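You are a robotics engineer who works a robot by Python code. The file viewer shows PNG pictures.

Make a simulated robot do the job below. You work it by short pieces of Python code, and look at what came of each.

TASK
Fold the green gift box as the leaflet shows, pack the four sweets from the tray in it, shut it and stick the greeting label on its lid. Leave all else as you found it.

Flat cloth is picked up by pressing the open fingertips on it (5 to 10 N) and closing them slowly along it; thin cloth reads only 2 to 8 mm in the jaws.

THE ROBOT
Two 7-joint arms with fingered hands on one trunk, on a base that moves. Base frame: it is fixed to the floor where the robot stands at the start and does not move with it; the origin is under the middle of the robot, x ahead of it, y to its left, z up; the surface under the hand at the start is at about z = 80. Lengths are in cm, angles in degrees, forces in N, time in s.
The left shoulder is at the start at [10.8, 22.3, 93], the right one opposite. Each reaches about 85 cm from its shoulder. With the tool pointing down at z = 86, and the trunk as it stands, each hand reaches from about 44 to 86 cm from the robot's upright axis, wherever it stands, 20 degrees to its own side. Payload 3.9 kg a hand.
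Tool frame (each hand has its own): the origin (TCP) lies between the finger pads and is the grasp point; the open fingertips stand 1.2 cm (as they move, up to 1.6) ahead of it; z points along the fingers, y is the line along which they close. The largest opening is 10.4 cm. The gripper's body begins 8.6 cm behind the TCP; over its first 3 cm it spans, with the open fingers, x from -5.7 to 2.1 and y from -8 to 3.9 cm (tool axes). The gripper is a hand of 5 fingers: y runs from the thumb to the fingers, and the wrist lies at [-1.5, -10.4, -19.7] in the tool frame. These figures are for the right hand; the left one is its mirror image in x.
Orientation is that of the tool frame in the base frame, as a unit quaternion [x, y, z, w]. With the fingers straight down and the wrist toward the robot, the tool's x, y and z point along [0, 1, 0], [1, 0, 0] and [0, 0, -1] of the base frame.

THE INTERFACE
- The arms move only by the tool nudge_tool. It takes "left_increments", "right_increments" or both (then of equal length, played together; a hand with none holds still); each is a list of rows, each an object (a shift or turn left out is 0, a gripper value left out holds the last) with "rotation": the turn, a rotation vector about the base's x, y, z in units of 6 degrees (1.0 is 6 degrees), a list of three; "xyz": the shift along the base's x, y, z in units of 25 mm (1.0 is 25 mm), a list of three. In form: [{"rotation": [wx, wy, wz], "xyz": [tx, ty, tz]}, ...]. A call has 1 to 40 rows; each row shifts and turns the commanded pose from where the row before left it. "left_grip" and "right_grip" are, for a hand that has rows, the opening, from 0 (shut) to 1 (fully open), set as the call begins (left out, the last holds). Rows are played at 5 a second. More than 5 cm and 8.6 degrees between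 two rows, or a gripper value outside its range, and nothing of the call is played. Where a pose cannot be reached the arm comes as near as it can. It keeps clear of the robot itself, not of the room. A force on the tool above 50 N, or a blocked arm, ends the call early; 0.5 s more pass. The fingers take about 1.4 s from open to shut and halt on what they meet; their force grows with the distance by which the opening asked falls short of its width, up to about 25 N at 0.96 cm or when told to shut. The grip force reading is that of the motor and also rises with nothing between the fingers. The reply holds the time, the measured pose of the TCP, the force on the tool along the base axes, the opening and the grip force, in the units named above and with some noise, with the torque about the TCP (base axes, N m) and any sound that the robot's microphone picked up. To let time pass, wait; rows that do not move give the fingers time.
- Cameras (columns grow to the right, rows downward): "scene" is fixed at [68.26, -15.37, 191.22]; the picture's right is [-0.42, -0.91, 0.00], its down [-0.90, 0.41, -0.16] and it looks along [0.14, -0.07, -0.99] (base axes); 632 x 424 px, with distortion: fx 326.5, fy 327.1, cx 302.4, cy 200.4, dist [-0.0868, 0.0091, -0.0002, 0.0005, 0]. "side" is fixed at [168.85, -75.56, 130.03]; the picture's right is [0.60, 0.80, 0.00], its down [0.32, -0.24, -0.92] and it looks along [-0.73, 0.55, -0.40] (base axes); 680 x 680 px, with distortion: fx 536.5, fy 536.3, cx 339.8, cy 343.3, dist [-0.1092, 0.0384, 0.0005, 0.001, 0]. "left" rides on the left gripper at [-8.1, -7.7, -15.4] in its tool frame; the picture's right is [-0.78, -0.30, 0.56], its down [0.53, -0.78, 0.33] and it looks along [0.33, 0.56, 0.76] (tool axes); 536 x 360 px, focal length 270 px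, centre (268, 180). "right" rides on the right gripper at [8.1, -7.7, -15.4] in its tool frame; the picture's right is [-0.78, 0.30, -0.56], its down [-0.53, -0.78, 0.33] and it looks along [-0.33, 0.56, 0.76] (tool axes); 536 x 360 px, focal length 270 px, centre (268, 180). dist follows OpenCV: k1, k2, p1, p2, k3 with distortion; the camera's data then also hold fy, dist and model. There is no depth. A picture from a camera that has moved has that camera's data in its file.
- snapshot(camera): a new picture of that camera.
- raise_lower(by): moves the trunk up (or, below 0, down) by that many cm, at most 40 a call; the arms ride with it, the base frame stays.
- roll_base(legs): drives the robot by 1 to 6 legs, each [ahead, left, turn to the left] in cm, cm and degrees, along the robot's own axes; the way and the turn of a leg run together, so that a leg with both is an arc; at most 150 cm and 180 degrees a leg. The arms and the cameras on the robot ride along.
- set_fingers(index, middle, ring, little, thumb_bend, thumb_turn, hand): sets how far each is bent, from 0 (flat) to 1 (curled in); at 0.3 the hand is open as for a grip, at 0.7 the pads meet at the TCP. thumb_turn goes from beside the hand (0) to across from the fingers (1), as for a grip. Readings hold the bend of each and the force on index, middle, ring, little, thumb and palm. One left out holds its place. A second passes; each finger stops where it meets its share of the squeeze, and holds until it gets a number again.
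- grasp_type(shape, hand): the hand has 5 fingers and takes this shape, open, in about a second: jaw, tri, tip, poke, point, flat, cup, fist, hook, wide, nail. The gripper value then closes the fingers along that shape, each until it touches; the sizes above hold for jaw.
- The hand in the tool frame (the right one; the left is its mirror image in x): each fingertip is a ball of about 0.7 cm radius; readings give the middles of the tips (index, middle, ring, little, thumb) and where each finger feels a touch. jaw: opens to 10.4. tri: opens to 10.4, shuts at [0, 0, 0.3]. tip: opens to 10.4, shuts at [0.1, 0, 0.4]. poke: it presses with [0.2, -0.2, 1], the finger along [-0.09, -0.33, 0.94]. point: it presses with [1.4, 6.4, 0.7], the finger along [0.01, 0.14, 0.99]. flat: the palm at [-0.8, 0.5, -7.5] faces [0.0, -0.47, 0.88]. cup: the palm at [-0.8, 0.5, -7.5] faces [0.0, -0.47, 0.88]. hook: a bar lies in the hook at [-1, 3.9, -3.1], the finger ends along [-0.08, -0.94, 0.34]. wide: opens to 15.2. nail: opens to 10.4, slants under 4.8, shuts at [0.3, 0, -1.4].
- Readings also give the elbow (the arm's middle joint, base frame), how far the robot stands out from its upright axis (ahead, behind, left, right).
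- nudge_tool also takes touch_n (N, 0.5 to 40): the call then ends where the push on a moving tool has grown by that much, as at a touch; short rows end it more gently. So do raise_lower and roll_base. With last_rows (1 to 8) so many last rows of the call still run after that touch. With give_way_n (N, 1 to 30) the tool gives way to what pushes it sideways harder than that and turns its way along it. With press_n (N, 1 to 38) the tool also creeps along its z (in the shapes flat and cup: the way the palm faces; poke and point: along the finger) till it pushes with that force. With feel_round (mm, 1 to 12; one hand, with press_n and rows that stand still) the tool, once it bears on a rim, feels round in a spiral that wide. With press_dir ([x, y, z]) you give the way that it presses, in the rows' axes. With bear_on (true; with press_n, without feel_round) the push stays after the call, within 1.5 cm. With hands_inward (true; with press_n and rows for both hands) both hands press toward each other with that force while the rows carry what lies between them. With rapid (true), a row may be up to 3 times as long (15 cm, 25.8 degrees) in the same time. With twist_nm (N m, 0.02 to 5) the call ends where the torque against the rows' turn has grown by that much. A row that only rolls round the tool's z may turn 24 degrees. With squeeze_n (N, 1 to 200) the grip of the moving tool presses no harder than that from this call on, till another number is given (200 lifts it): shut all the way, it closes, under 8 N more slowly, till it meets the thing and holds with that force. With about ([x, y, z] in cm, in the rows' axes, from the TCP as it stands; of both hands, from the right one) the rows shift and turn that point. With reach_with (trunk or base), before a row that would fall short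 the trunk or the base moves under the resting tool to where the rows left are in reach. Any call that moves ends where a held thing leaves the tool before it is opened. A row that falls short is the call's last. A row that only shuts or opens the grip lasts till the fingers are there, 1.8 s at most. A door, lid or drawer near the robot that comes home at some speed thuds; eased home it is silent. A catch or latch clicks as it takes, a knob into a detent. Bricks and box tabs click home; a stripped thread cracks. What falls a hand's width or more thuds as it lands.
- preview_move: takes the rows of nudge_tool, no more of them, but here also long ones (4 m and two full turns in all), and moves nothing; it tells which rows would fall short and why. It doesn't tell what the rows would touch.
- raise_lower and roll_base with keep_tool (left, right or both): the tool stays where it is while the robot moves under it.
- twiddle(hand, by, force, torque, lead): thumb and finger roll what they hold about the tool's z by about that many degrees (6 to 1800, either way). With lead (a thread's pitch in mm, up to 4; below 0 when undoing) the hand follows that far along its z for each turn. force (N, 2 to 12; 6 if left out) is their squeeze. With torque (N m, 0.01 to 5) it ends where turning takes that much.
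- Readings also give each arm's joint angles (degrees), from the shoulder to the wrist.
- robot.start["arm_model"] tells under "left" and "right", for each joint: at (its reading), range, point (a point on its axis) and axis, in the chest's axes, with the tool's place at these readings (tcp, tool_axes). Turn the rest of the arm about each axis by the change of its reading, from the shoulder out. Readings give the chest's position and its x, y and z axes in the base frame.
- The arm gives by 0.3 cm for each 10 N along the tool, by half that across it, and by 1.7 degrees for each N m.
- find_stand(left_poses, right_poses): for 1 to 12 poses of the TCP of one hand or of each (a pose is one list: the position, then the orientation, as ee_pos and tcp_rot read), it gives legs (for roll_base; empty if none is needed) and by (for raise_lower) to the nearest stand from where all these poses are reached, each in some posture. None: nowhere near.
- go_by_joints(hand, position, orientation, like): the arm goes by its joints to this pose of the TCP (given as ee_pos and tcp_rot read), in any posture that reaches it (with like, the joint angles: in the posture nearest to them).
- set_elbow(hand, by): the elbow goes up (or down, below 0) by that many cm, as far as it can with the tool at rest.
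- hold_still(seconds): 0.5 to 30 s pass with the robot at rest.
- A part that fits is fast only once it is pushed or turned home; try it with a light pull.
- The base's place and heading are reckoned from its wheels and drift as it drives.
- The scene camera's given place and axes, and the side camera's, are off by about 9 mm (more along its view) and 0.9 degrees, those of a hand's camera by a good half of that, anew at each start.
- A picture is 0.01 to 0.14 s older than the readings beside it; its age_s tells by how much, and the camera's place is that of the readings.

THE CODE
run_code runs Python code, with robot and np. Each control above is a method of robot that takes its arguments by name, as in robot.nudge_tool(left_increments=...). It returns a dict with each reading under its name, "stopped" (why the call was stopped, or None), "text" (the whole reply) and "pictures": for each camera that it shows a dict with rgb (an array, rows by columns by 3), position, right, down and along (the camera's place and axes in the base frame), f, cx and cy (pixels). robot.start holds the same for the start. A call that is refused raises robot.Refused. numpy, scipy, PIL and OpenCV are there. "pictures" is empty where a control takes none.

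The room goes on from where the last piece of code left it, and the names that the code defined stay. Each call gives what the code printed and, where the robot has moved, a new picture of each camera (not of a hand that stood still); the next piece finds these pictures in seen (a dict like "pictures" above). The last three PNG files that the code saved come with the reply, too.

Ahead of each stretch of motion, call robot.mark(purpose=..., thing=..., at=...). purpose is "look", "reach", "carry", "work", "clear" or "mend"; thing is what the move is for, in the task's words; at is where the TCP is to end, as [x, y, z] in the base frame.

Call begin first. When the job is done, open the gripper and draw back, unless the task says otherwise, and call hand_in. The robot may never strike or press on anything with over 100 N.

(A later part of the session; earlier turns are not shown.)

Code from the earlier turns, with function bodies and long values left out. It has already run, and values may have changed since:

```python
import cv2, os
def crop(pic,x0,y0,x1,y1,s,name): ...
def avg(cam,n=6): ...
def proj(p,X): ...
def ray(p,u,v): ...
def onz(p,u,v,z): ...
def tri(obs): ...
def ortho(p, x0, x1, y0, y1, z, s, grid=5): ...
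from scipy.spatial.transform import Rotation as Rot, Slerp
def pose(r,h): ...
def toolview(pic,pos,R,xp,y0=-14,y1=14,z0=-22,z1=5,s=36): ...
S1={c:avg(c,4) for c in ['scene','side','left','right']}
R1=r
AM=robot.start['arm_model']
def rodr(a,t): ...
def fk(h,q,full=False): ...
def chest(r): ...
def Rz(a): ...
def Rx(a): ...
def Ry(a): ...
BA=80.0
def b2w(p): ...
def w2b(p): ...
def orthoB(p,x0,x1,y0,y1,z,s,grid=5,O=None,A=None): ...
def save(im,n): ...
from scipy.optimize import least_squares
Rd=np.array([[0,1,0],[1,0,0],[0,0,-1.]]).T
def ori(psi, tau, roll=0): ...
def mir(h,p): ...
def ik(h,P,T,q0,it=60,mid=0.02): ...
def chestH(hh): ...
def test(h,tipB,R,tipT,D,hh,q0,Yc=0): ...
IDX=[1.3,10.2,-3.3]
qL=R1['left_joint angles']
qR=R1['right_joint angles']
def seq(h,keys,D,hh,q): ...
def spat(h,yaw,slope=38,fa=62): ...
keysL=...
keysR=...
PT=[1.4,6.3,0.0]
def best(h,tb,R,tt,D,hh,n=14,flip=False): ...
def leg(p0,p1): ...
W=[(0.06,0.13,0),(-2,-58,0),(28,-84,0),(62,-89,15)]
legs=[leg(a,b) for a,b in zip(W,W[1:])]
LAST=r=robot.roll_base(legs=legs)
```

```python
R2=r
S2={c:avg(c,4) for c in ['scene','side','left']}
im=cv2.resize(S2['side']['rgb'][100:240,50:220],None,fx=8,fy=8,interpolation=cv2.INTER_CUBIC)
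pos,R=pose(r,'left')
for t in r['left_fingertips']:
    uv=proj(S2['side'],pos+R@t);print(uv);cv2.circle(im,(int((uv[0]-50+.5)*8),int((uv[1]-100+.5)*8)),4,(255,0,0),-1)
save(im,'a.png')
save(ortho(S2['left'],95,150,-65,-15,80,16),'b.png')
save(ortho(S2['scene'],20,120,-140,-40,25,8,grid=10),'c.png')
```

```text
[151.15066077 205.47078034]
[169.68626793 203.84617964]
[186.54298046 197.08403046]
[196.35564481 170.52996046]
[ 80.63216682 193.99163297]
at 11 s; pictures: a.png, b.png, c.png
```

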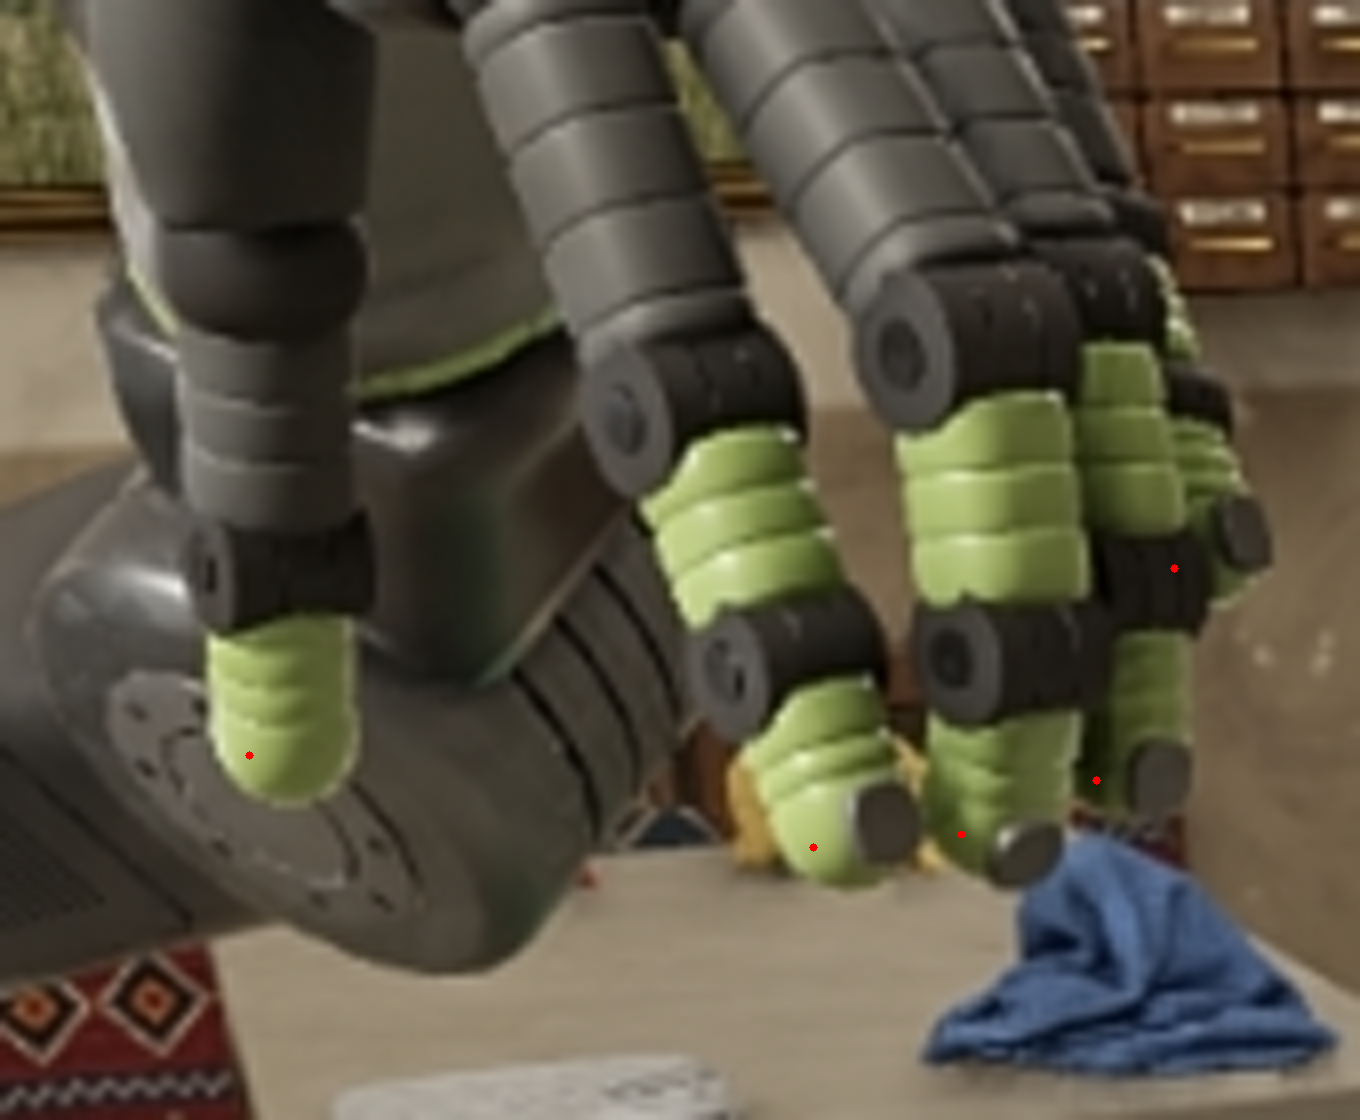

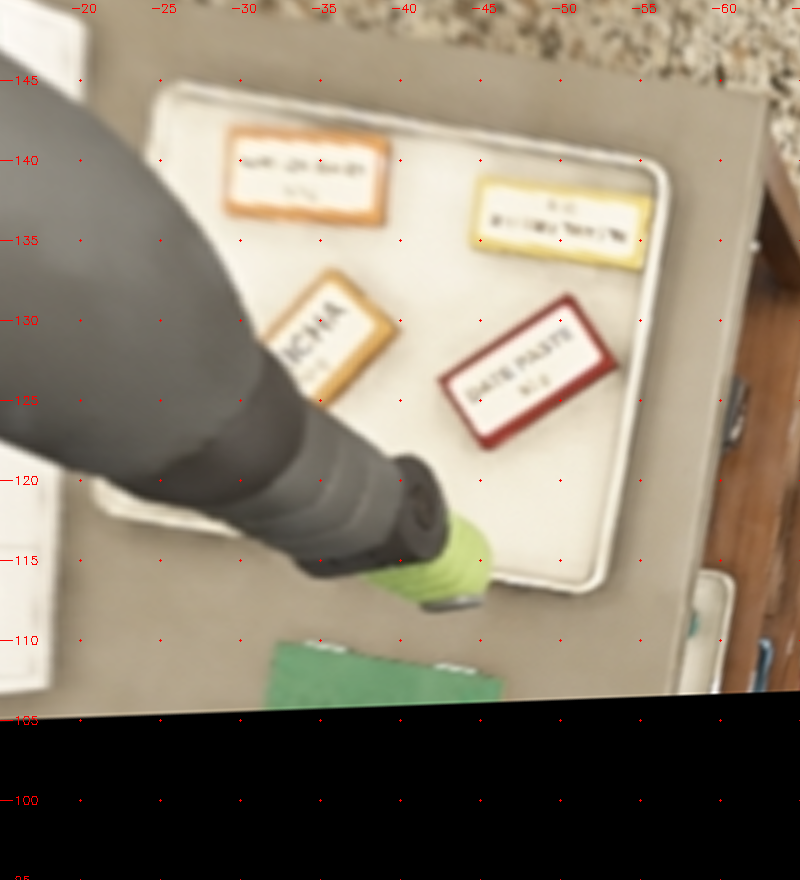

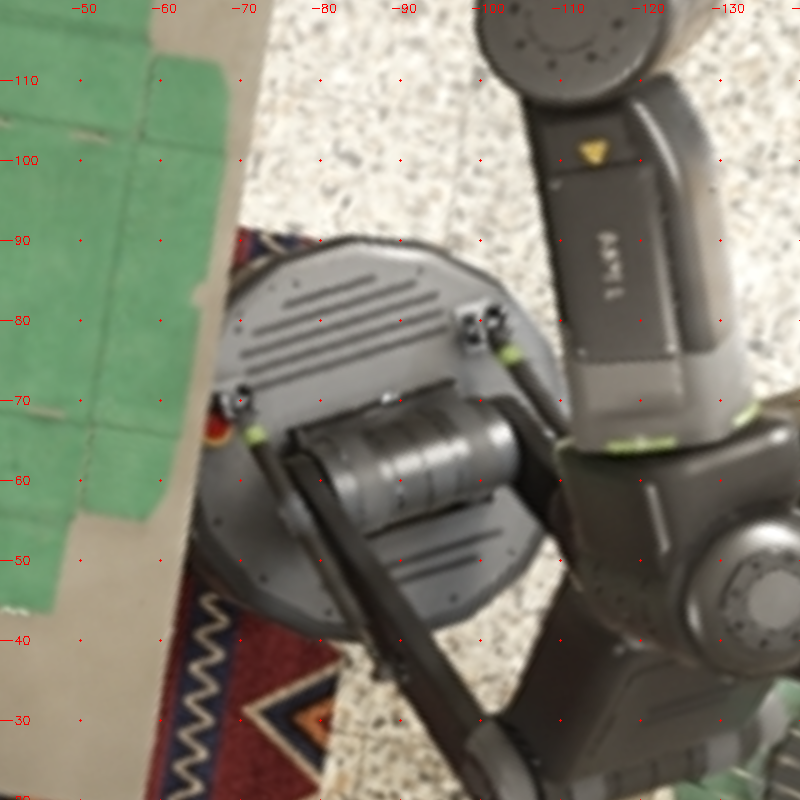

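```python
robot.mark(purpose="reach",thing="green gift box blank",at=[76,-23,124])
r=robot.grasp_type(shape='nail',hand='left')
print(r['left_fingertips'],r['left_bend'],r['left_gripper_width'])
LAST=r=robot.nudge_tool(left_increments=[{}],left_grip=0.38)
print(r['left_fingertips'],r['left_bend'],r['left_gripper_width'])
S3={c:avg(c,4) for c in ['side','left']}
im=cv2.resize(S3['side']['rgb'][100:240,50:220],None,fx=8,fy=8,interpolation=cv2.INTER_CUBIC)
pos,R=pose(r,'left')
for t in r['left_fingertips']:
    uv=proj(S3['side'],pos+R@t)+[5,-2.5];cv2.circle(im,(int((uv[0]-50+.5)*8),int((uv[1]-100+.5)*8)),4,(255,0,0),-1)
save(im,'a.png')
im=toolview(S3['left'],pos,R,-0.4,y0=-8,y1=10,z0=-10,z1=4,s=60)
save((255*(im/255.)**0.7).astype(np.uint8),'b.png')
```

```text
[[-0.17, 5.79, 0.28], [0.85, -0.4, -4.62], [2.54, -0.6, -4.97], [3.66, -0.96, -5.55], [-0.03, -5.95, 0.18]] [0.31, 0.92, 0.92, 0.92, 0.3, 0.97] 10.3
[[-0.12, 2.69, -1.35], [0.91, -0.46, -4.7], [2.49, -0.7, -5.55], [3.66, -0.9, -6.12], [-0.08, -2.81, -1.46]] [0.64, 0.93, 0.95, 0.96, 0.43, 1.0] 4.05
at 15 s; pictures: scene, left, side, a.png, b.png
```

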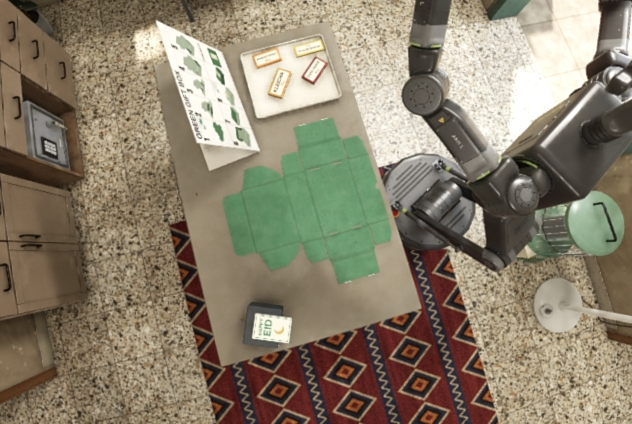

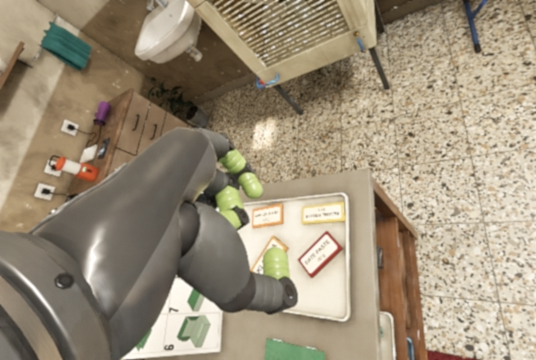

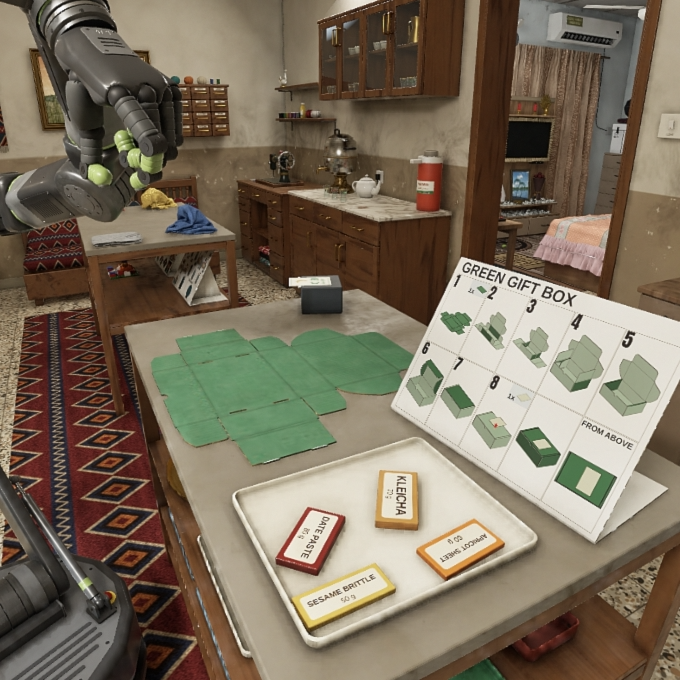

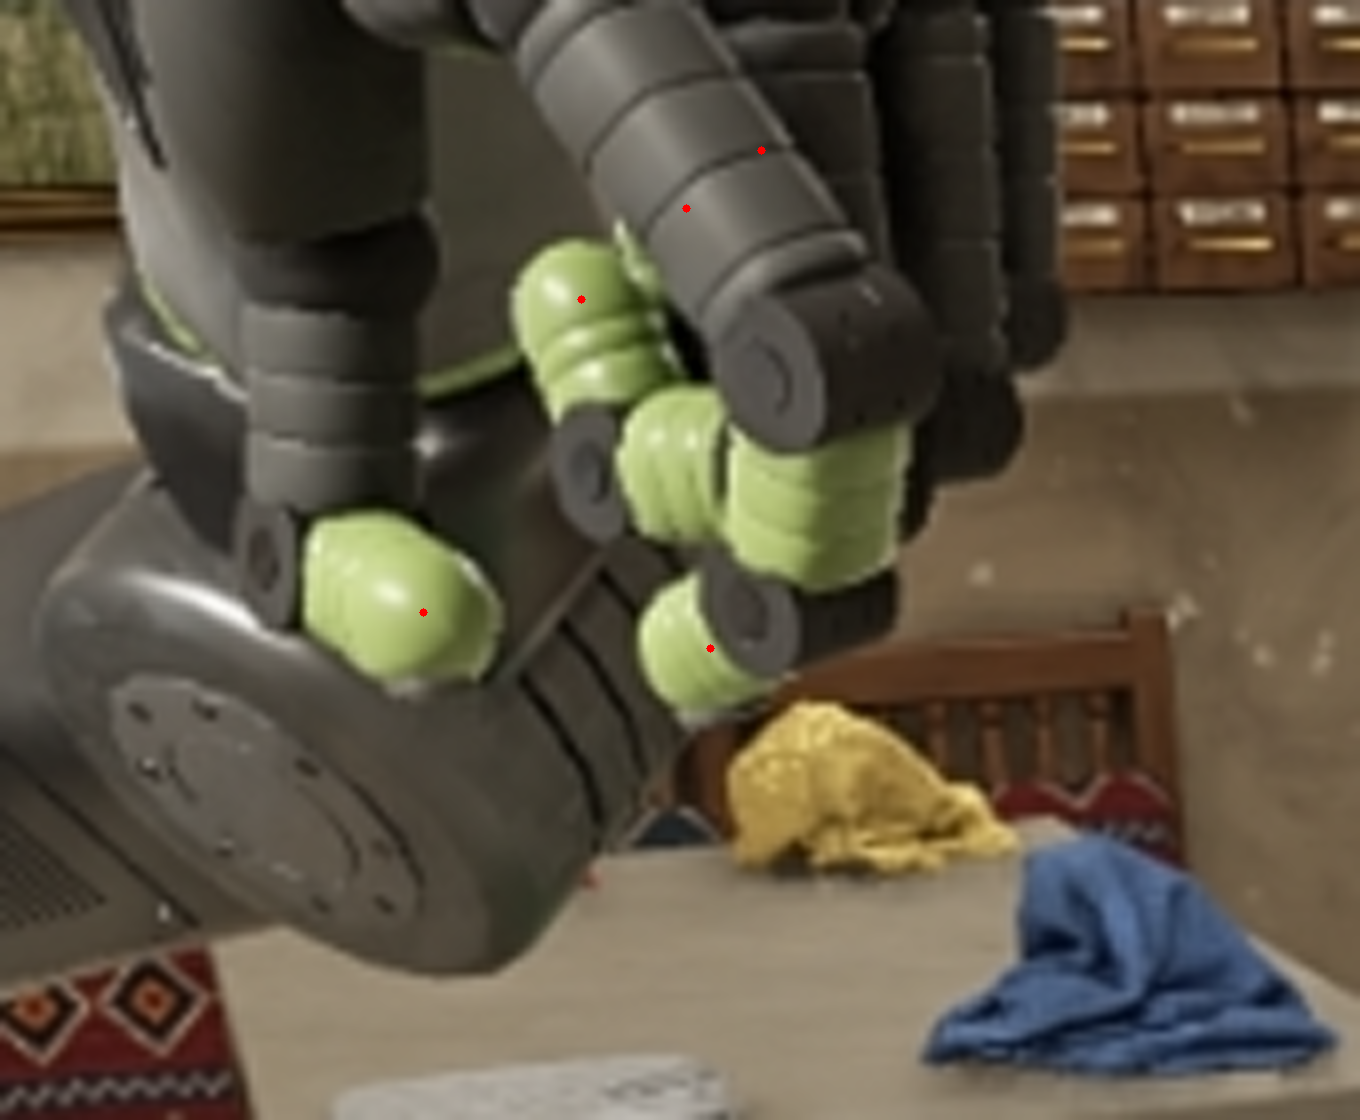

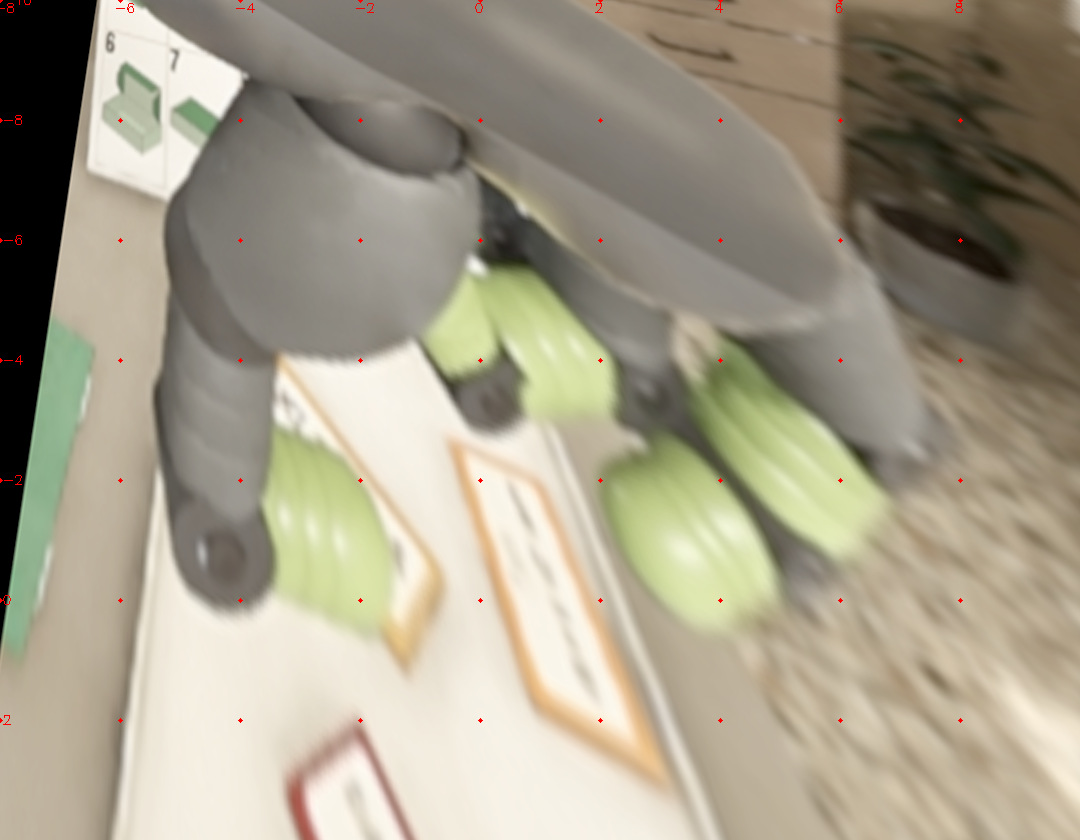

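```python
l=leg(LAST['robot x, y, heading'],(71.4,-83.0,79));print(l)
robot.mark(purpose="reach",thing="green gift box blank",at=[76,-21,124])
LAST=r=robot.roll_base(legs=[l])
print(r['text'])
R4=r
S4={c:avg(c,4) for c in ['scene','side','left','right']}
save(orthoB(S4['right'],-20,40,-32,32,0.2,16),'a.png')
save(orthoB(S4['left'],-20,40,-32,32,0.2,16),'b.png')
```

```text
[8.707409937733845, -2.9774789764116782, 61.50000000000001]
t: 18.3
left_ee_pos: [78.06, -20.92, 123.61]
left_tcp_rot: [0.103, 0.995, 0.001, -0.001]
left_force: [0.6, -0.3, -0.3]
left_moment: [0.04, -0.01, -0.01]
left_gripper_width: 4.05
left_finger_force: 0.0
left_shape: nail
left_bend: [0.64, 0.93, 0.95, 0.96, 0.43, 1.0]
left_finger forces: [0.0, 0.0, 0.1, 0.0, 0.0, 0.0]
left_fingertips: [[-0.12, 2.69, -1.35], [0.91, -0.46, -4.7], [2.49, -0.7, -5.55], [3.66, -0.9, -6.12], [-0.08, -2.81, -1.46]]
left_joint angles: [100.3, 1.5, -37.4, 55.0, 34.0, -106.0, 30.1]
left_elbow: [56.94, -44.83, 121.87]
right_ee_pos: [110.74, -52.08, 119.09]
right_tcp_rot: [0.102, 0.995, 0.0, -0.001]
right_force: [-0.3, 0.8, 0.1]
right_moment: [0.02, 0.0, 0.0]
right_gripper_width: 10.38
right_finger_force: 0.1
right_shape: jaw
right_bend: [0.3, 0.3, 0.3, 0.3, 0.3, 0.97]
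right_finger forces: [0.0, 0.0, 0.0, 0.1, 0.0, 0.0]
right_fingertips: [[0.6, 5.85, 0.32], [-1.16, 5.89, 0.41], [-2.82, 5.86, 0.01], [-4.19, 5.75, -1.89], [-0.05, -5.88, 0.17]]
right_joint angles: [90.4, 65.7, -36.9, 118.8, -96.1, 111.2, -135.4]
right_elbow: [125.59, -77.36, 116.74]
trunk travel left (down, up): [-27.6, 11.6]
robot x, y, heading: [71.68, -83.19, 78.2]
stands out: [68.8, 38.1, 29.3, 59.7]
chest position: [71.52, -84.41, 116.68]
chest axes: [[0.2046, 0.9775, -0.0511], [-0.9788, 0.205, 0.002], [0.0125, 0.0496, 0.9987]]
at 18 s; pictures: scene, right, left, side, a.png, b.png
```

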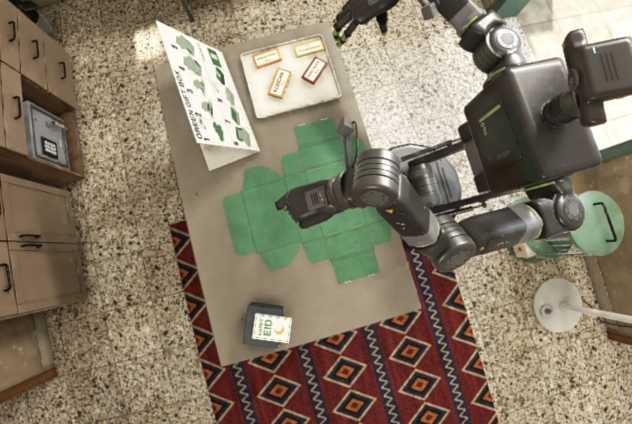

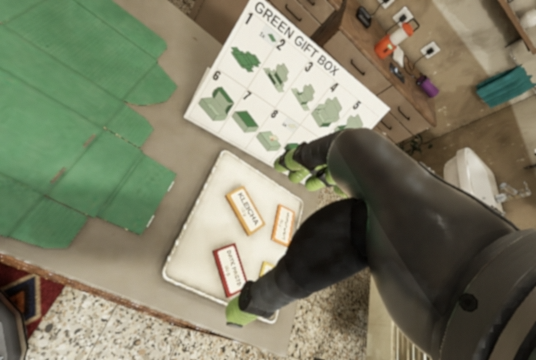

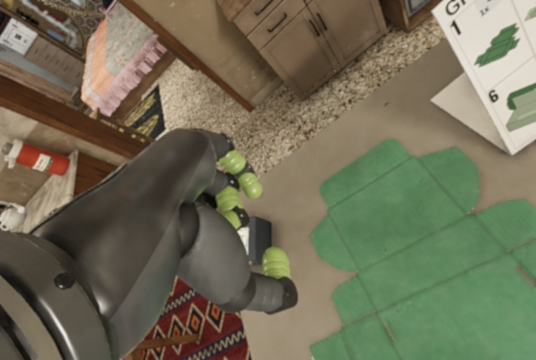

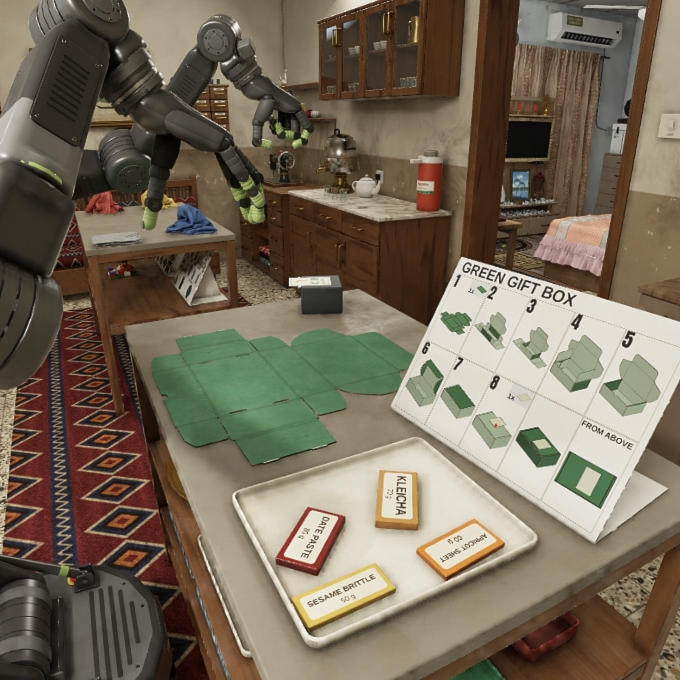

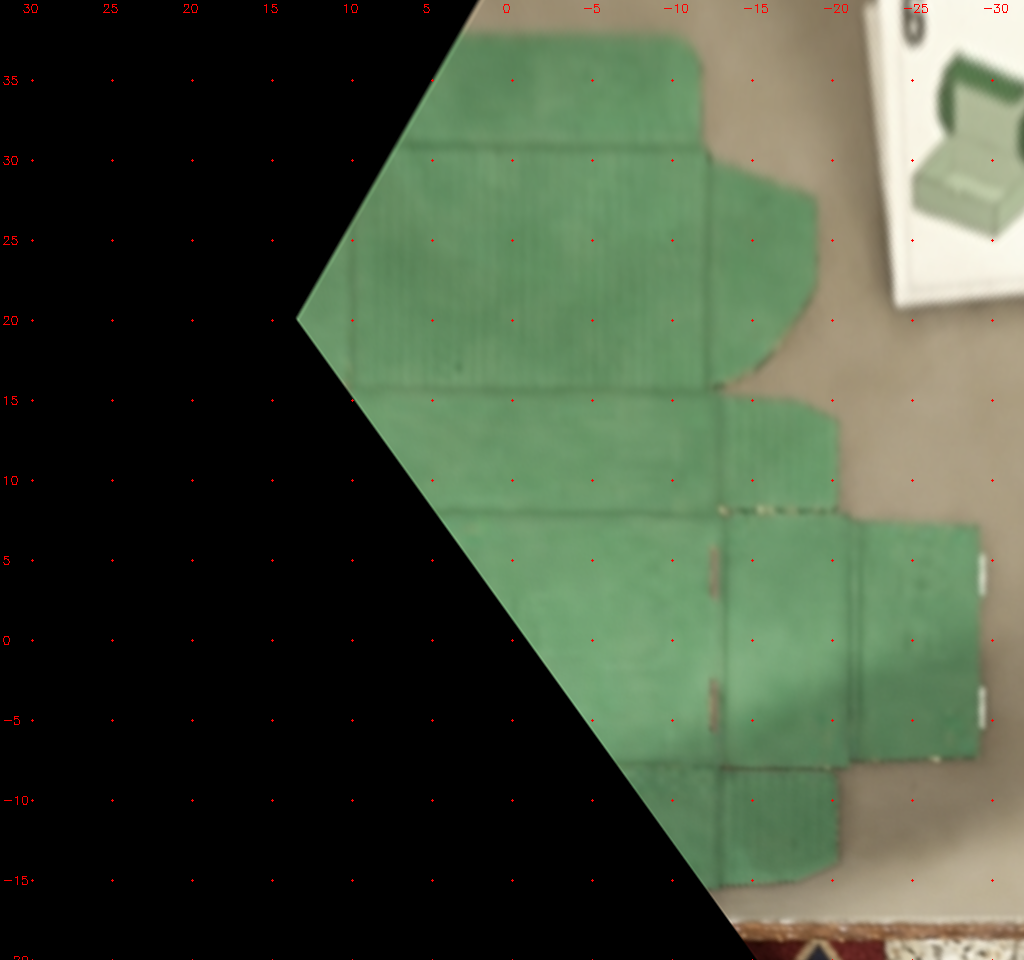

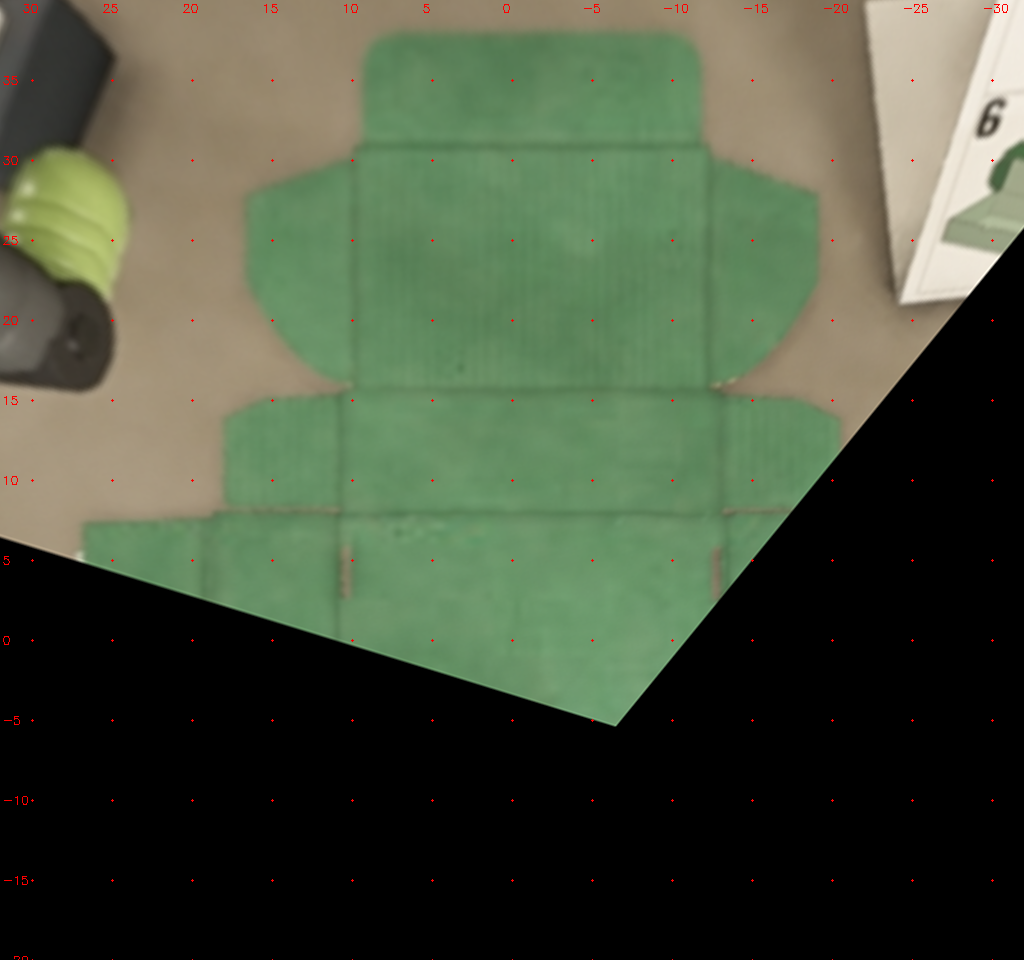

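```python
BO=b2w([0.1,-1.2,0]); print(BO)
TH=0.25
# panels: name -> (parent, hinge point, hinge axis (positive folds up/inward), polygon)
def mkpanels():
    Pn={}
    Pn['base']=(None,None,None,[(-7.8,-12.05),(7.8,-12.05),(7.8,12.05),(-7.8,12.05)])
    Pn['back']=('base',(7.8,0),(0,-1,0),[(7.8,-11.8),(15.55,-11.8),(15.55,11.8),(7.8,11.8)])
    Pn['front']=('base',(-7.8,0),(0,1,0),[(-7.8,-11.8),(-15.5,-11.8),(-15.5,11.8),(-7.8,11.8)])
    Pn['lid']=('back',(15.55,0),(0,-1,0),[(15.55,-11.05),(30.8,-11.05),(30.8,11.05),(15.55,11.05)])
    Pn['tuck']=('lid',(30.8,0),(0,-1,0),[(30.8,-10.55),(35.9,-10.55),(37.3,-10),(37.9,-8.6),(37.9,8.6),(37.3,10),(35.9,10.55),(30.8,10.55)])
    for s,n in [(1,'L'),(-1,'R')]:
        ax=(s,0,0)
        f=lambda L:[(x,s*y) for x,y in L]
        Pn['dust'+n]=('lid',(0,s*11.05),ax,f([(30.1,11.05),(27.75,17.85),(22.3,17.85),(19.2,16.1),(16.9,13.7),(15.7,11.05)]))
        Pn['eb'+n]=('back',(0,s*11.8),ax,f([(8.1,11.8),(15.3,11.8),(15.0,16.6),(13.7,19.15),(8.1,19.15)]))
        Pn['ef'+n]=('front',(0,s*11.8),ax,f([(-8.1,11.8),(-15.3,11.8),(-15.0,16.6),(-13.7,19.15),(-8.1,19.15)]))
        Pn['side'+n]=('base',(0,s*12.05),ax,f([(-7.75,12.05),(7.75,12.05),(7.75,19.85),(-7.75,19.85)]))
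        Pn['sp'+n]=('side'+n,(0,s*19.85),ax,f([(-7.5,19.85),(7.5,19.85),(7.5,20.5),(-7.5,20.5)]))
        Pn['in'+n]=('sp'+n,(0,s*20.5),ax,f([(-7.45,20.5),(7.45,20.5),(7.25,28.0),(-7.25,28.0)]))
    return Pn
PN=mkpanels()
def frames(ang):
    F={}
    for n,(par,hp,ax,poly) in PN.items():
        if par is None:
            F[n]=(Rz(ang.get('yaw',0)),np.array([ang.get('dx',0),ang.get('dy',0),0.]));continue
        R,t=F[par]; p=np.array([hp[0],hp[1],TH/2]); Ri=rodr(ax,ang.get(n,0)); F[n]=(R@Ri,R@(p-Ri@p)+t)
    return F
def polys(ang):
    F=frames(ang); return {n:np.array([[x,y,TH/2] for x,y in PN[n][3]])@F[n][0].T+F[n][1] for n in PN}
def overlay(pic,ang,box=None,s=3,pts=None,only=None):
    H,W=pic['rgb'].shape[:2]; x0,y0,x1,y1=box or (0,0,W,H)
    im=cv2.resize(pic['rgb'][y0:y1,x0:x1],None,fx=s,fy=s,interpolation=cv2.INTER_CUBIC)
    f=lambda uv:tuple(int(round(v)) for v in (uv-[x0,y0]+.5)*s)
    if ang is not None:
      for n,P_ in polys(ang).items():
        if only and n not in only: continue
        Wp=b2w(P_)
        for a,b in zip(Wp,np.roll(Wp,-1,0)):
            L=a+np.linspace(0,1,8)[:,None]*(b-a); L=L[(L-pic['position'])@pic['along']>2]
            uv=proj(pic,L)
            for u,v in zip(uv,uv[1:]):
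                if np.abs(u).max()<3000 and np.abs(v).max()<3000: cv2.line(im,f(u),f(v),(255,0,255),1,cv2.LINE_AA)
    for p_ in (pts if pts is not None else []): cv2.circle(im,f(proj(pic,p_)),3,(255,0,0),-1)
    return im
def green(rgb):
    a=rgb.astype(np.float32); return (a[...,1]-a[...,0])/(a.sum(-1)+20)
from scipy.ndimage import map_coordinates
half=[(37.9,0),(37.9,8.4),None,(35.6,10.55),(31.2,10.55),None,(29.9,11.6),(27.9,17.4),None,(27.3,17.85),(22.7,17.85),None,(13.3,19.15),(9,19.15),None,(7.45,21),(7.25,27.6),None,(2,28),(-2,28),None,(-7.25,27.6),(-7.45,21),None,(-9,19.15),(-13.3,19.15),None,(-15.5,11),(-15.5,2.5)]
EP=[]
for s in (1,-1):
    for a,b in zip(half,half[1:]):
        if a is None or b is None: continue
        a=np.array(a);b=np.array(b);d=(b-a)/np.linalg.norm(b-a);n=np.array([d[1],-d[0]])
        for t in np.linspace(0,1,max(2,int(np.linalg.norm(b-a)/1.0))):
            p=a+t*(b-a);EP.append([p[0],s*p[1],n[0],s*n[1]])
EP=np.array(EP)
def adj(p,x):
    q=dict(p);R=Rot.from_rotvec(np.radians(x[3:6])).as_matrix();q['position']=p['position']+x[:3]
    for k in('right','down','along'): q[k]=R@p[k]
    return q
def edges(p,w=1.2):
    g=green(p['rgb']);out=[];ts=np.linspace(-w,w,41)
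    for x,y,nx,ny in EP:
        W=b2w(np.c_[x+ts*nx,y+ts*ny,np.full(41,TH)]);uv=proj(p,W)
        if uv.min()<3 or uv[:,0].max()>g.shape[1]-4 or uv[:,1].max()>g.shape[0]-4: continue
        v=map_coordinates(g,[uv[:,1],uv[:,0]],order=1)
        if v[0]>0.09 and -0.06<v[-1]<0.005:
            m=(v[0]+v[-1])/2;i=np.argmax(v<m);f=(v[i-1]-m)/(v[i-1]-v[i]);out.append((x,y,nx,ny,uv[i-1]+f*(uv[i]-uv[i-1]),ts[i-1]+f*(ts[1]-ts[0])))
    return out
def eres(p,E):
    P0=np.array([[e[0],e[1],TH] for e in E]);T=np.array([[-e[3],e[2],0] for e in E]);U=np.array([e[4] for e in E])
    a=proj(p,b2w(P0));d=proj(p,b2w(P0+0.1*T))-a;d/=np.linalg.norm(d,axis=1)[:,None]
    return (U-a)[:,0]*d[:,1]-(U-a)[:,1]*d[:,0]
for nm,p in [('l',S4['left']),('r',S4['right'])]:
    E=edges(p);print(nm,len(E),np.round(np.mean([e[5] for e in E]),2),np.round(np.std([e[5] for e in E]),2))
crop(S4['side'],130,100,330,240,6,'a.png')
for h in['left','right']:
    pos,R=pose(R4,h);print([np.round(proj(S4['side'],pos+R@t),1).tolist() for t in R4[h+'_fingertips']])
```

```text
[ 81.19913412 -33.90989704  80.        ]
l 54 -0.05 0.07
r 49 -0.09 0.16
[[296.0, 144.4], [277.7, 126.1], [273.6, 121.3], [270.6, 118.1], [268.1, 144.7]]
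[[246.4, 217.4], [251.0, 220.6], [254.7, 219.5], [256.5, 204.3], [144.9, 226.5]]
at 18 s; pictures: a.png
```

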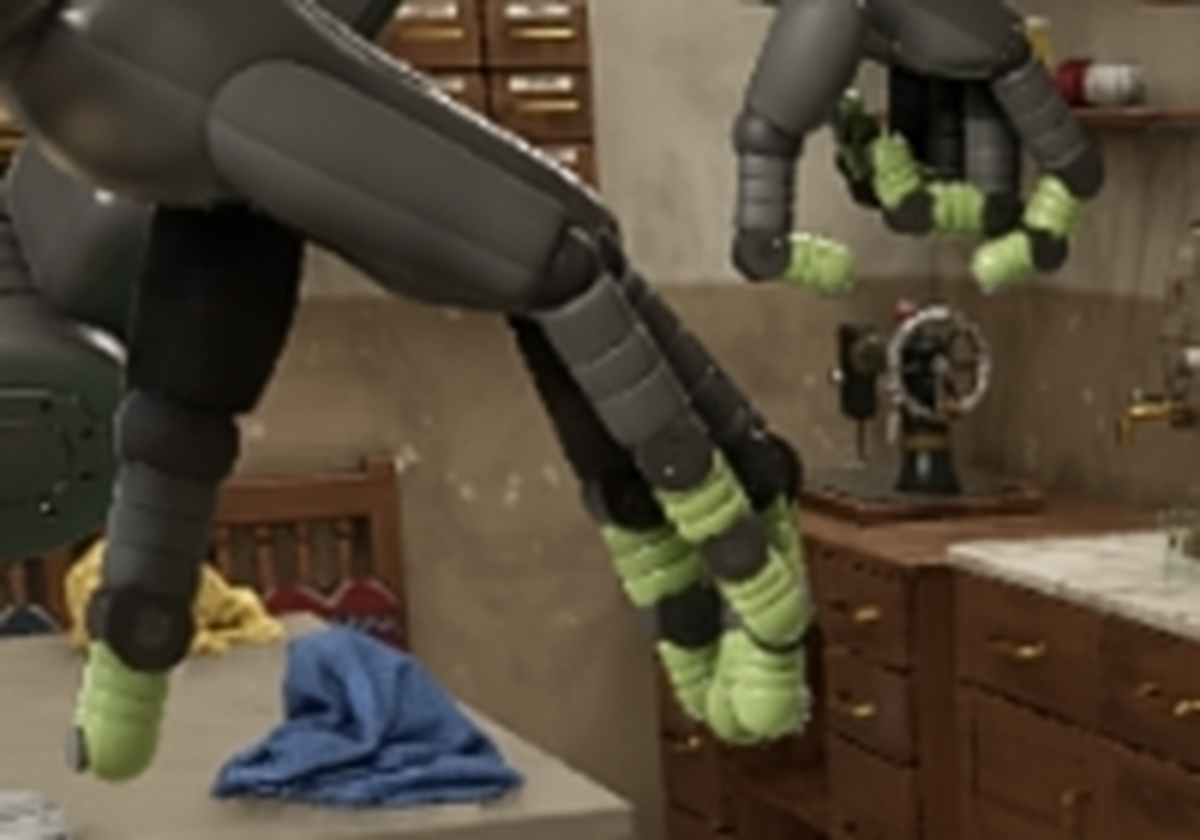

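```python
CAL={}
def tipw(r,h,i):
    pos,R=pose(r,h);return pos+R@np.array(r[h+'_fingertips'][i])
OBS={'side':[(tipw(R4,'right',4),(149.5,222.8)),(tipw(R4,'left',4),(267.5,143.8)),(tipw(R4,'left',0),(296.2,143.8))],'scene':[]}
EOBS={}
def calib(cam,p):
    x=CAL.get(cam,np.zeros(6))
    for it in range(3):
        E=edges(adj(p,x),2.5 if it==0 else 1.3)
        def res(x):
            q=adj(p,x)
            return np.r_[eres(q,E)/0.4,x[:3]/1.5,x[3:]/1.0,np.ravel([(proj(q,X)-uv)/0.7 for X,uv in OBS[cam]])]
        s=least_squares(res,x,loss='soft_l1');x=s.x
    EOBS[cam]=E
    print(cam,len(E),np.round(x,2),np.std(eres(adj(p,x),E)).round(2),[np.round(proj(adj(p,x),X)-uv,1) for X,uv in OBS[cam]]);CAL[cam]=x
calib('side',S1['side']);calib('scene',S1['scene'])
def C(cam,src=None):
    p=(src or seen)[cam]
    return adj(p,CAL[cam]) if cam in CAL else p
save(overlay(C('side',S4),{},(130,310,430,480),4),'a.png')
save(overlay(C('scene',S1),{},(210,105,400,295),5),'b.png')
```

```text
side 97 [-0.19 -0.93 -0.53  0.27 -0.14 -0.76] 0.28 [array([-4.7, -1.9]), array([-2.4, -2. ]), array([-3.3, -2.1])]
scene 108 [ 1.99 -0.11 -0.43 -0.12  0.51 -0.91] 0.16 []
at 18 s; pictures: a.png, b.png
```

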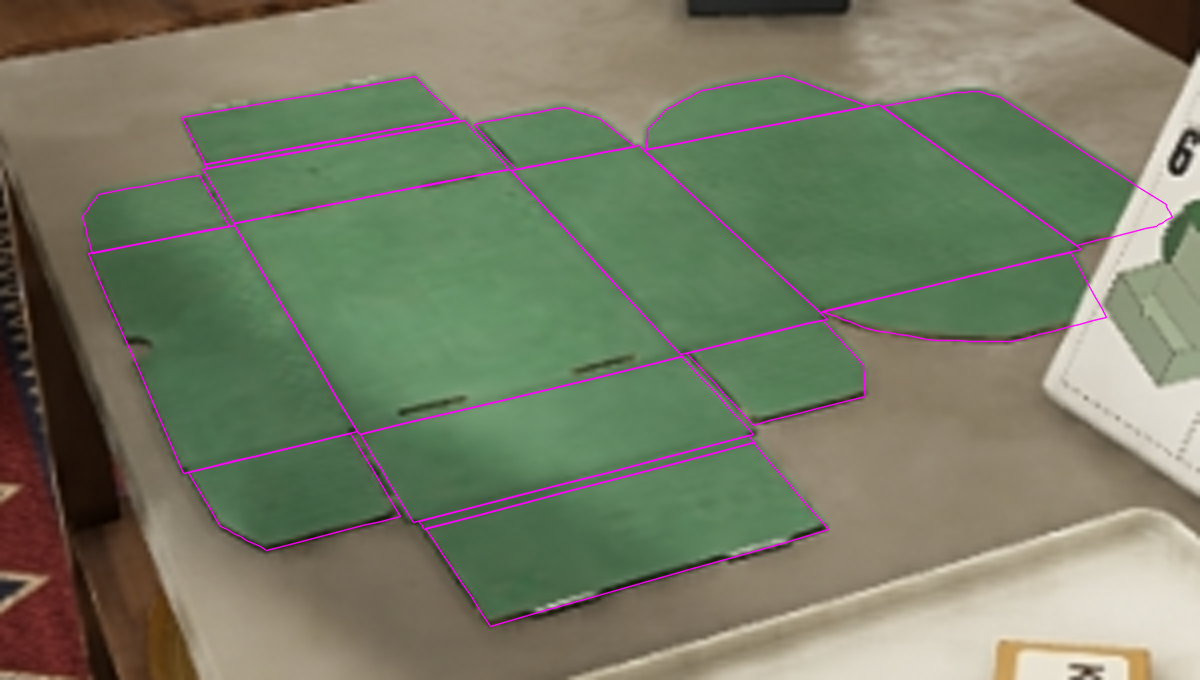

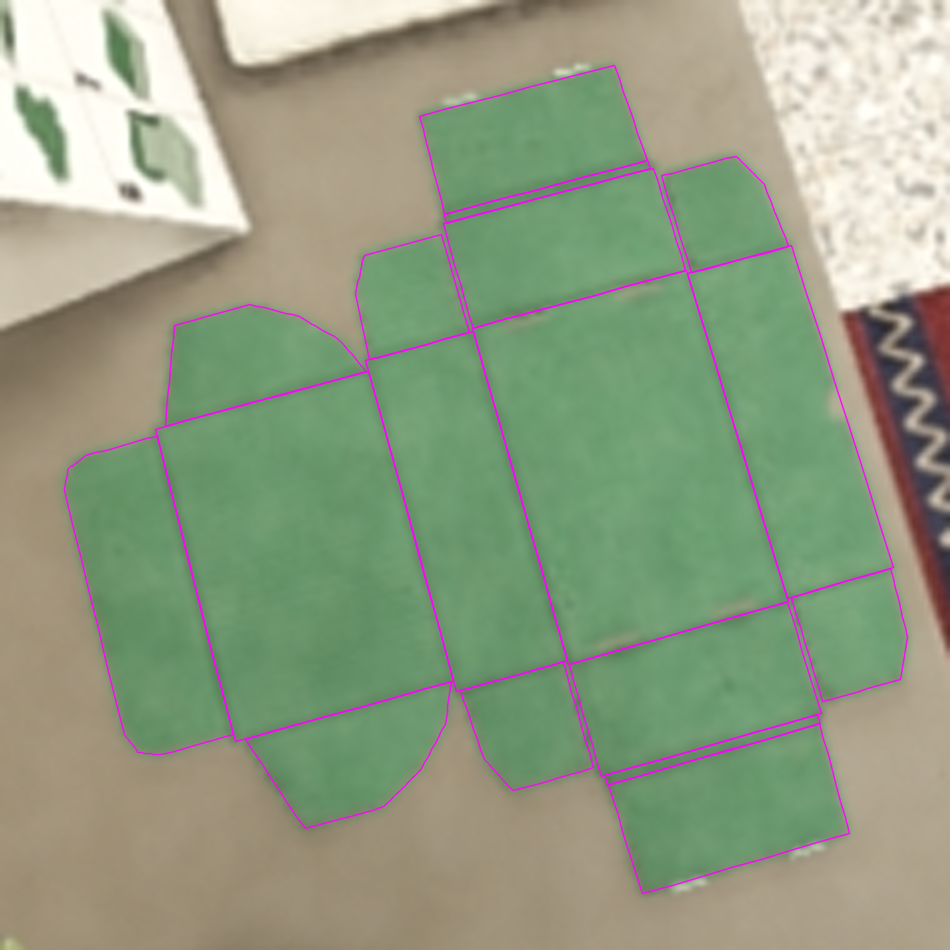

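```python
from matplotlib.path import Path as MPath
from scipy.optimize import brentq
RB=Rz(BA)
def poseB(h,r=None):
    p,R=pose(r or LAST,h);return w2b(p),RB.T@R
def quatW(R): return Rot.from_matrix(RB@R).as_quat().tolist()
def tipsB(h,r=None):
    r=r or LAST;p,R=poseB(h,r);return p+np.array(r[h+'_fingertips'])@R.T
def yawtilt(R):
    y=R[:,1];z=R[:,2];psi=np.degrees(np.arctan2(R[:,0][1],R[:,0][0]))-90
    M=Rz(-psi)@R;return round((psi+180)%360-180,1),round(np.degrees(np.arctan2(M[0,2],-M[2,2])),1),round(np.degrees(np.arcsin(M[2,0])),1)
def st(r=None,hs=('left','right')):
    r=r or LAST
    print('t',r['t'],'stopped:',r['stopped'])
    for h in hs:
        p,R=poseB(h,r);T=tipsB(h,r)
        print(' ',h,'tcp',np.round(p,2),'ori',yawtilt(R),'F',np.round(RB.T@np.array(r[h+'_force']),1),'w',r[h+'_gripper_width'],'ff',r[h+'_finger forces'],'idx',np.round(T[0],2),'th',np.round(T[4],2),'q',np.round(r[h+'_joint angles']).astype(int).tolist())
    known=set(robot.start.keys())
    ex=[l for l in r['text'].split('\n') if l.split(':')[0] not in known]
    if ex: print('  *',ex)
def interp(keys,step=3.0,dang=7.0,n=None,ease=True,smooth=0):
    # keys: list of (p,R); returns poses after the first
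    Ps=np.array([k[0] for k in keys],float);Rs=Rot.from_matrix(np.array([k[1] for k in keys]))
    c=[max(np.linalg.norm(Ps[i+1]-Ps[i])/step,np.degrees((Rs[i+1]*Rs[i].inv()).magnitude())/dang,1e-4) for i in range(len(keys)-1)]
    s=np.r_[0,np.cumsum(c)];N=n or max(1,int(np.ceil(s[-1]+(1.0 if ease and s[-1]>2 else 0))))
    w=np.ones(N)
    if ease and N>3: w[0]=w[-1]=0.5
    u=np.minimum(np.cumsum(w)/w.sum()*s[-1],s[-1]);sl=Slerp(s,Rs)
    P=np.stack([np.interp(u,s,Ps[:,i]) for i in range(3)],1)
    for _ in range(smooth):
        Q=np.vstack([Ps[:1],P]);P[:-1]=0.25*Q[:-2]+0.5*Q[1:-1]+0.25*Q[2:]
    return list(zip(P,sl(u).as_matrix()))
def rows(start,poses):
    out=[];p0,R0_=start
    for p,R in poses:
        out.append({'xyz':(RB@(p-p0)/2.5).tolist(),'rotation':(RB@np.degrees(Rot.from_matrix(R@R0_.T).as_rotvec())/6).tolist()});p0,R0_=p,R
    return out
def mark(purpose,thing,pB): robot.mark(purpose=purpose,thing=thing,at=np.round(b2w(pB),1).tolist())
def nud(**kw):
    global LAST
    LAST=robot.nudge_tool(**kw);return LAST
def mkrows(left=None,right=None,**kw):
    ks={h:[poseB(h)]+list(k) for h,k in (('left',left),('right',right)) if k}
    n=kw.pop('n',None) or max(len(interp(k,**kw)) for k in ks.values())
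    PS={h:interp(k,n=n,**kw) for h,k in ks.items()}
    return {h+'_increments':rows(ks[h][0],PS[h]) for h in ks},PS
def chestB(r=None):
    c,Rc=chest(r or LAST);return w2b(c),RB.T@Rc
def simq(h,poses,q=None,ch=None):
    c,Rc=ch or chestB();q=LAST[h+'_joint angles'] if q is None else q;out=[]
    for p,R in poses:
        q,e,a=ik(h,Rc.T@(p-c),Rc.T@R,q,it=25,mid=0.01);out.append((np.round(q).astype(int).tolist(),round(float(e),1),round(a)))
    return out
def chestBh(hh):
    c,Rc=chestH(hh);x,y,a=LAST['robot x, y, heading'];return w2b(np.array([x,y,0])+Rz(a)@c),Rz(a-BA)@Rc
# hand model
def finger(tip,mcp,L):
    d=np.array(tip)-mcp;D=min(np.linalg.norm(d),sum(L)-1e-3)
    ch=lambda f:L[0]+L[1]*np.exp(-1j*f)+L[2]*np.exp(-1.8j*f)
    f=brentq(lambda f:abs(ch(f))-D,0,2.1) if abs(ch(2.1))<D else 2.1
    a=np.arctan2(d[1],d[2])-np.angle(ch(f));pts=[np.array(mcp,float)]
    for l,an in zip(L,(a,a-f,a-1.8*f)): pts.append(pts[-1]+[d[0]*l/sum(L),l*np.sin(an),l*np.cos(an)])
    return pts
def handsph(h,tips):
    T=mir(h,tips);caps=[]
    for i,(m,L) in enumerate([((1.2,2.9,-8.1),(4.5,2.7,1.7)),((-1,2.9,-8.3),(4.8,2.9,1.7)),((-3,2.7,-8.3),(4.6,2.8,1.7)),((-4.8,2.3,-8.2),(3.6,2.1,1.6))]):
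        p=finger(T[i],np.array(m),L);nm=['idx','mid','ring','lit'][i]
        caps+=[(p[0],p[1],.95,nm+'1'),(p[1],p[2],.85,nm+'2'),(p[2],T[i],.72,nm+'3')]
    b=np.array([0,-4.3,-5.6]);d=T[4]-b;D=min(np.linalg.norm(d),5.59);A=np.arccos((3.8**2+D*D-1.8**2)/(2*3.8*D));ip=b+rodr([1,0,0],np.degrees(A))@d/np.linalg.norm(d)*3.8
    caps+=[((0,-2.8,-9),b,1.6,'th1'),(b,ip,.9,'th2'),(ip,T[4],.72,'th3')]
    for x in (0.7,-1.6,-4): caps.append(((x,-3.5,-11.3),(x,2.3,-8.5),1.7,'palm'))
    caps+=[((-1.5,-5,-12.6),(-1.5,-10.4,-19.7),3.6,'wrist'),((-1.5,-10.4,-19.7),(-1.5,-10.4,-19.8),5.2,'wristj'),((8.1,-8.2,-16),(8.2,-8.2,-16),2.2,'cam'),((0,-7.5,-16),(8.1,-8.2,-16),.9,'brk')]
    S=[];N=[]
    for a,b,rr,n in caps:
        a=np.array(a,float);b=np.array(b,float)
        for t in np.linspace(0,1,int(np.linalg.norm(b-a)/0.8)+2): S.append(np.r_[mir(h,a+t*(b-a)),rr]);N.append(n)
    return np.array(S),np.array(N)
def carddist(X,ang):
    F=frames(ang);out={}
    for n in PN:
        R,t=F[n];Lc=(X-t)@R;poly=np.array(PN[n][3]);ins=MPath(poly).contains_points(Lc[:,:2]);d2=np.full(len(X),1e9)
        for a,b in zip(poly,np.roll(poly,-1,0)):
            u=np.clip((Lc[:,:2]-a)@(b-a)/((b-a)@(b-a)),0,1);d2=np.minimum(d2,((Lc[:,:2]-a-u[:,None]*(b-a))**2).sum(1))
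        d2[ins]=0;out[n]=np.sqrt(d2+(Lc[:,2]-TH/2)**2)-TH/2
    return out
def clear(h,p,R,tips,ang,lim=1.0):
    S,N=handsph(h,tips);X=p+S[:,:3]@R.T;res=[]
    D=carddist(X,ang);D['table']=np.where(X[:,0]>-17.5-S[:,3],X[:,2],99)
    for n,d in D.items():
        d=d-S[:,3]
        for part in sorted(set(N[d<lim])): res.append('%s/%s %.1f'%(part,n,d[N==part].min()))
    return res
def hh_dist(pl,Rl,tl,pr,Rr,tr):
    A,Na=handsph('left',tl);B,Nb=handsph('right',tr);Xa=pl+A[:,:3]@Rl.T;Xb=pr+B[:,:3]@Rr.T
    d=np.linalg.norm(Xa[:,None]-Xb[None],axis=2)-A[:,3][:,None]-B[:,3][None];i,j=np.unravel_index(d.argmin(),d.shape);return round(d.min(),1),str(Na[i]),str(Nb[j])
NAIL4={'left':np.array(LAST['left_fingertips'])};NAIL4['right']=mir('left',NAIL4['left'])
NAILO={'left':np.array([[-0.17,5.79,0.28],[0.85,-0.4,-4.62],[2.54,-0.6,-4.97],[3.66,-0.96,-5.55],[-0.03,-5.95,0.18]])};NAILO['right']=mir('left',NAILO['left'])
def at(tipB,R,tipT): return (np.array(tipB,float)-R@np.array(tipT),R)
def lidpose(th,psi,tau,rad=20.3,Y=14.6,off=0.75):
    t=np.radians(th);tip=[7.8+rad*np.cos(t)+off*np.sin(t),Y,0.125+rad*np.sin(t)-off*np.cos(t)]
    return at(tip,ori(psi,tau),NAIL4['left'][0])
sc=at([30.2,15,0.85],ori(12,-6),NAIL4['left'][0])
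for hh in (4,8,11):
    print(hh,simq('left',[sc]+[lidpose(t,0,-5) for t in (30,60,90,120)],ch=chestBh(hh)))
    print('  R',simq('right',[at([-1,0,1],ori(30,0),NAILO['right'][0])],q=[90,25,-90,110,50,-90,60],ch=chestBh(hh)))
hp=at([-1,0,1],ori(30,0),NAILO['right'][0])
for t in (10,30,60,90,110,125):
    lp=lidpose(t,-5,-5);print(t,clear('left',*lp,NAIL4['left'],{'back':t}),clear('right',*hp,NAILO['right'],{'back':t}),hh_dist(*lp,NAIL4['left'],*hp,NAILO['right']))
st()
```

```text
Traceback (most recent call last):
  File "code17", line 2, in <module>
    from matplotlib.path import Path as MPath
ModuleNotFoundError: No module named 'matplotlib'
at 18 s; pictures: none, as the robot has not moved
```

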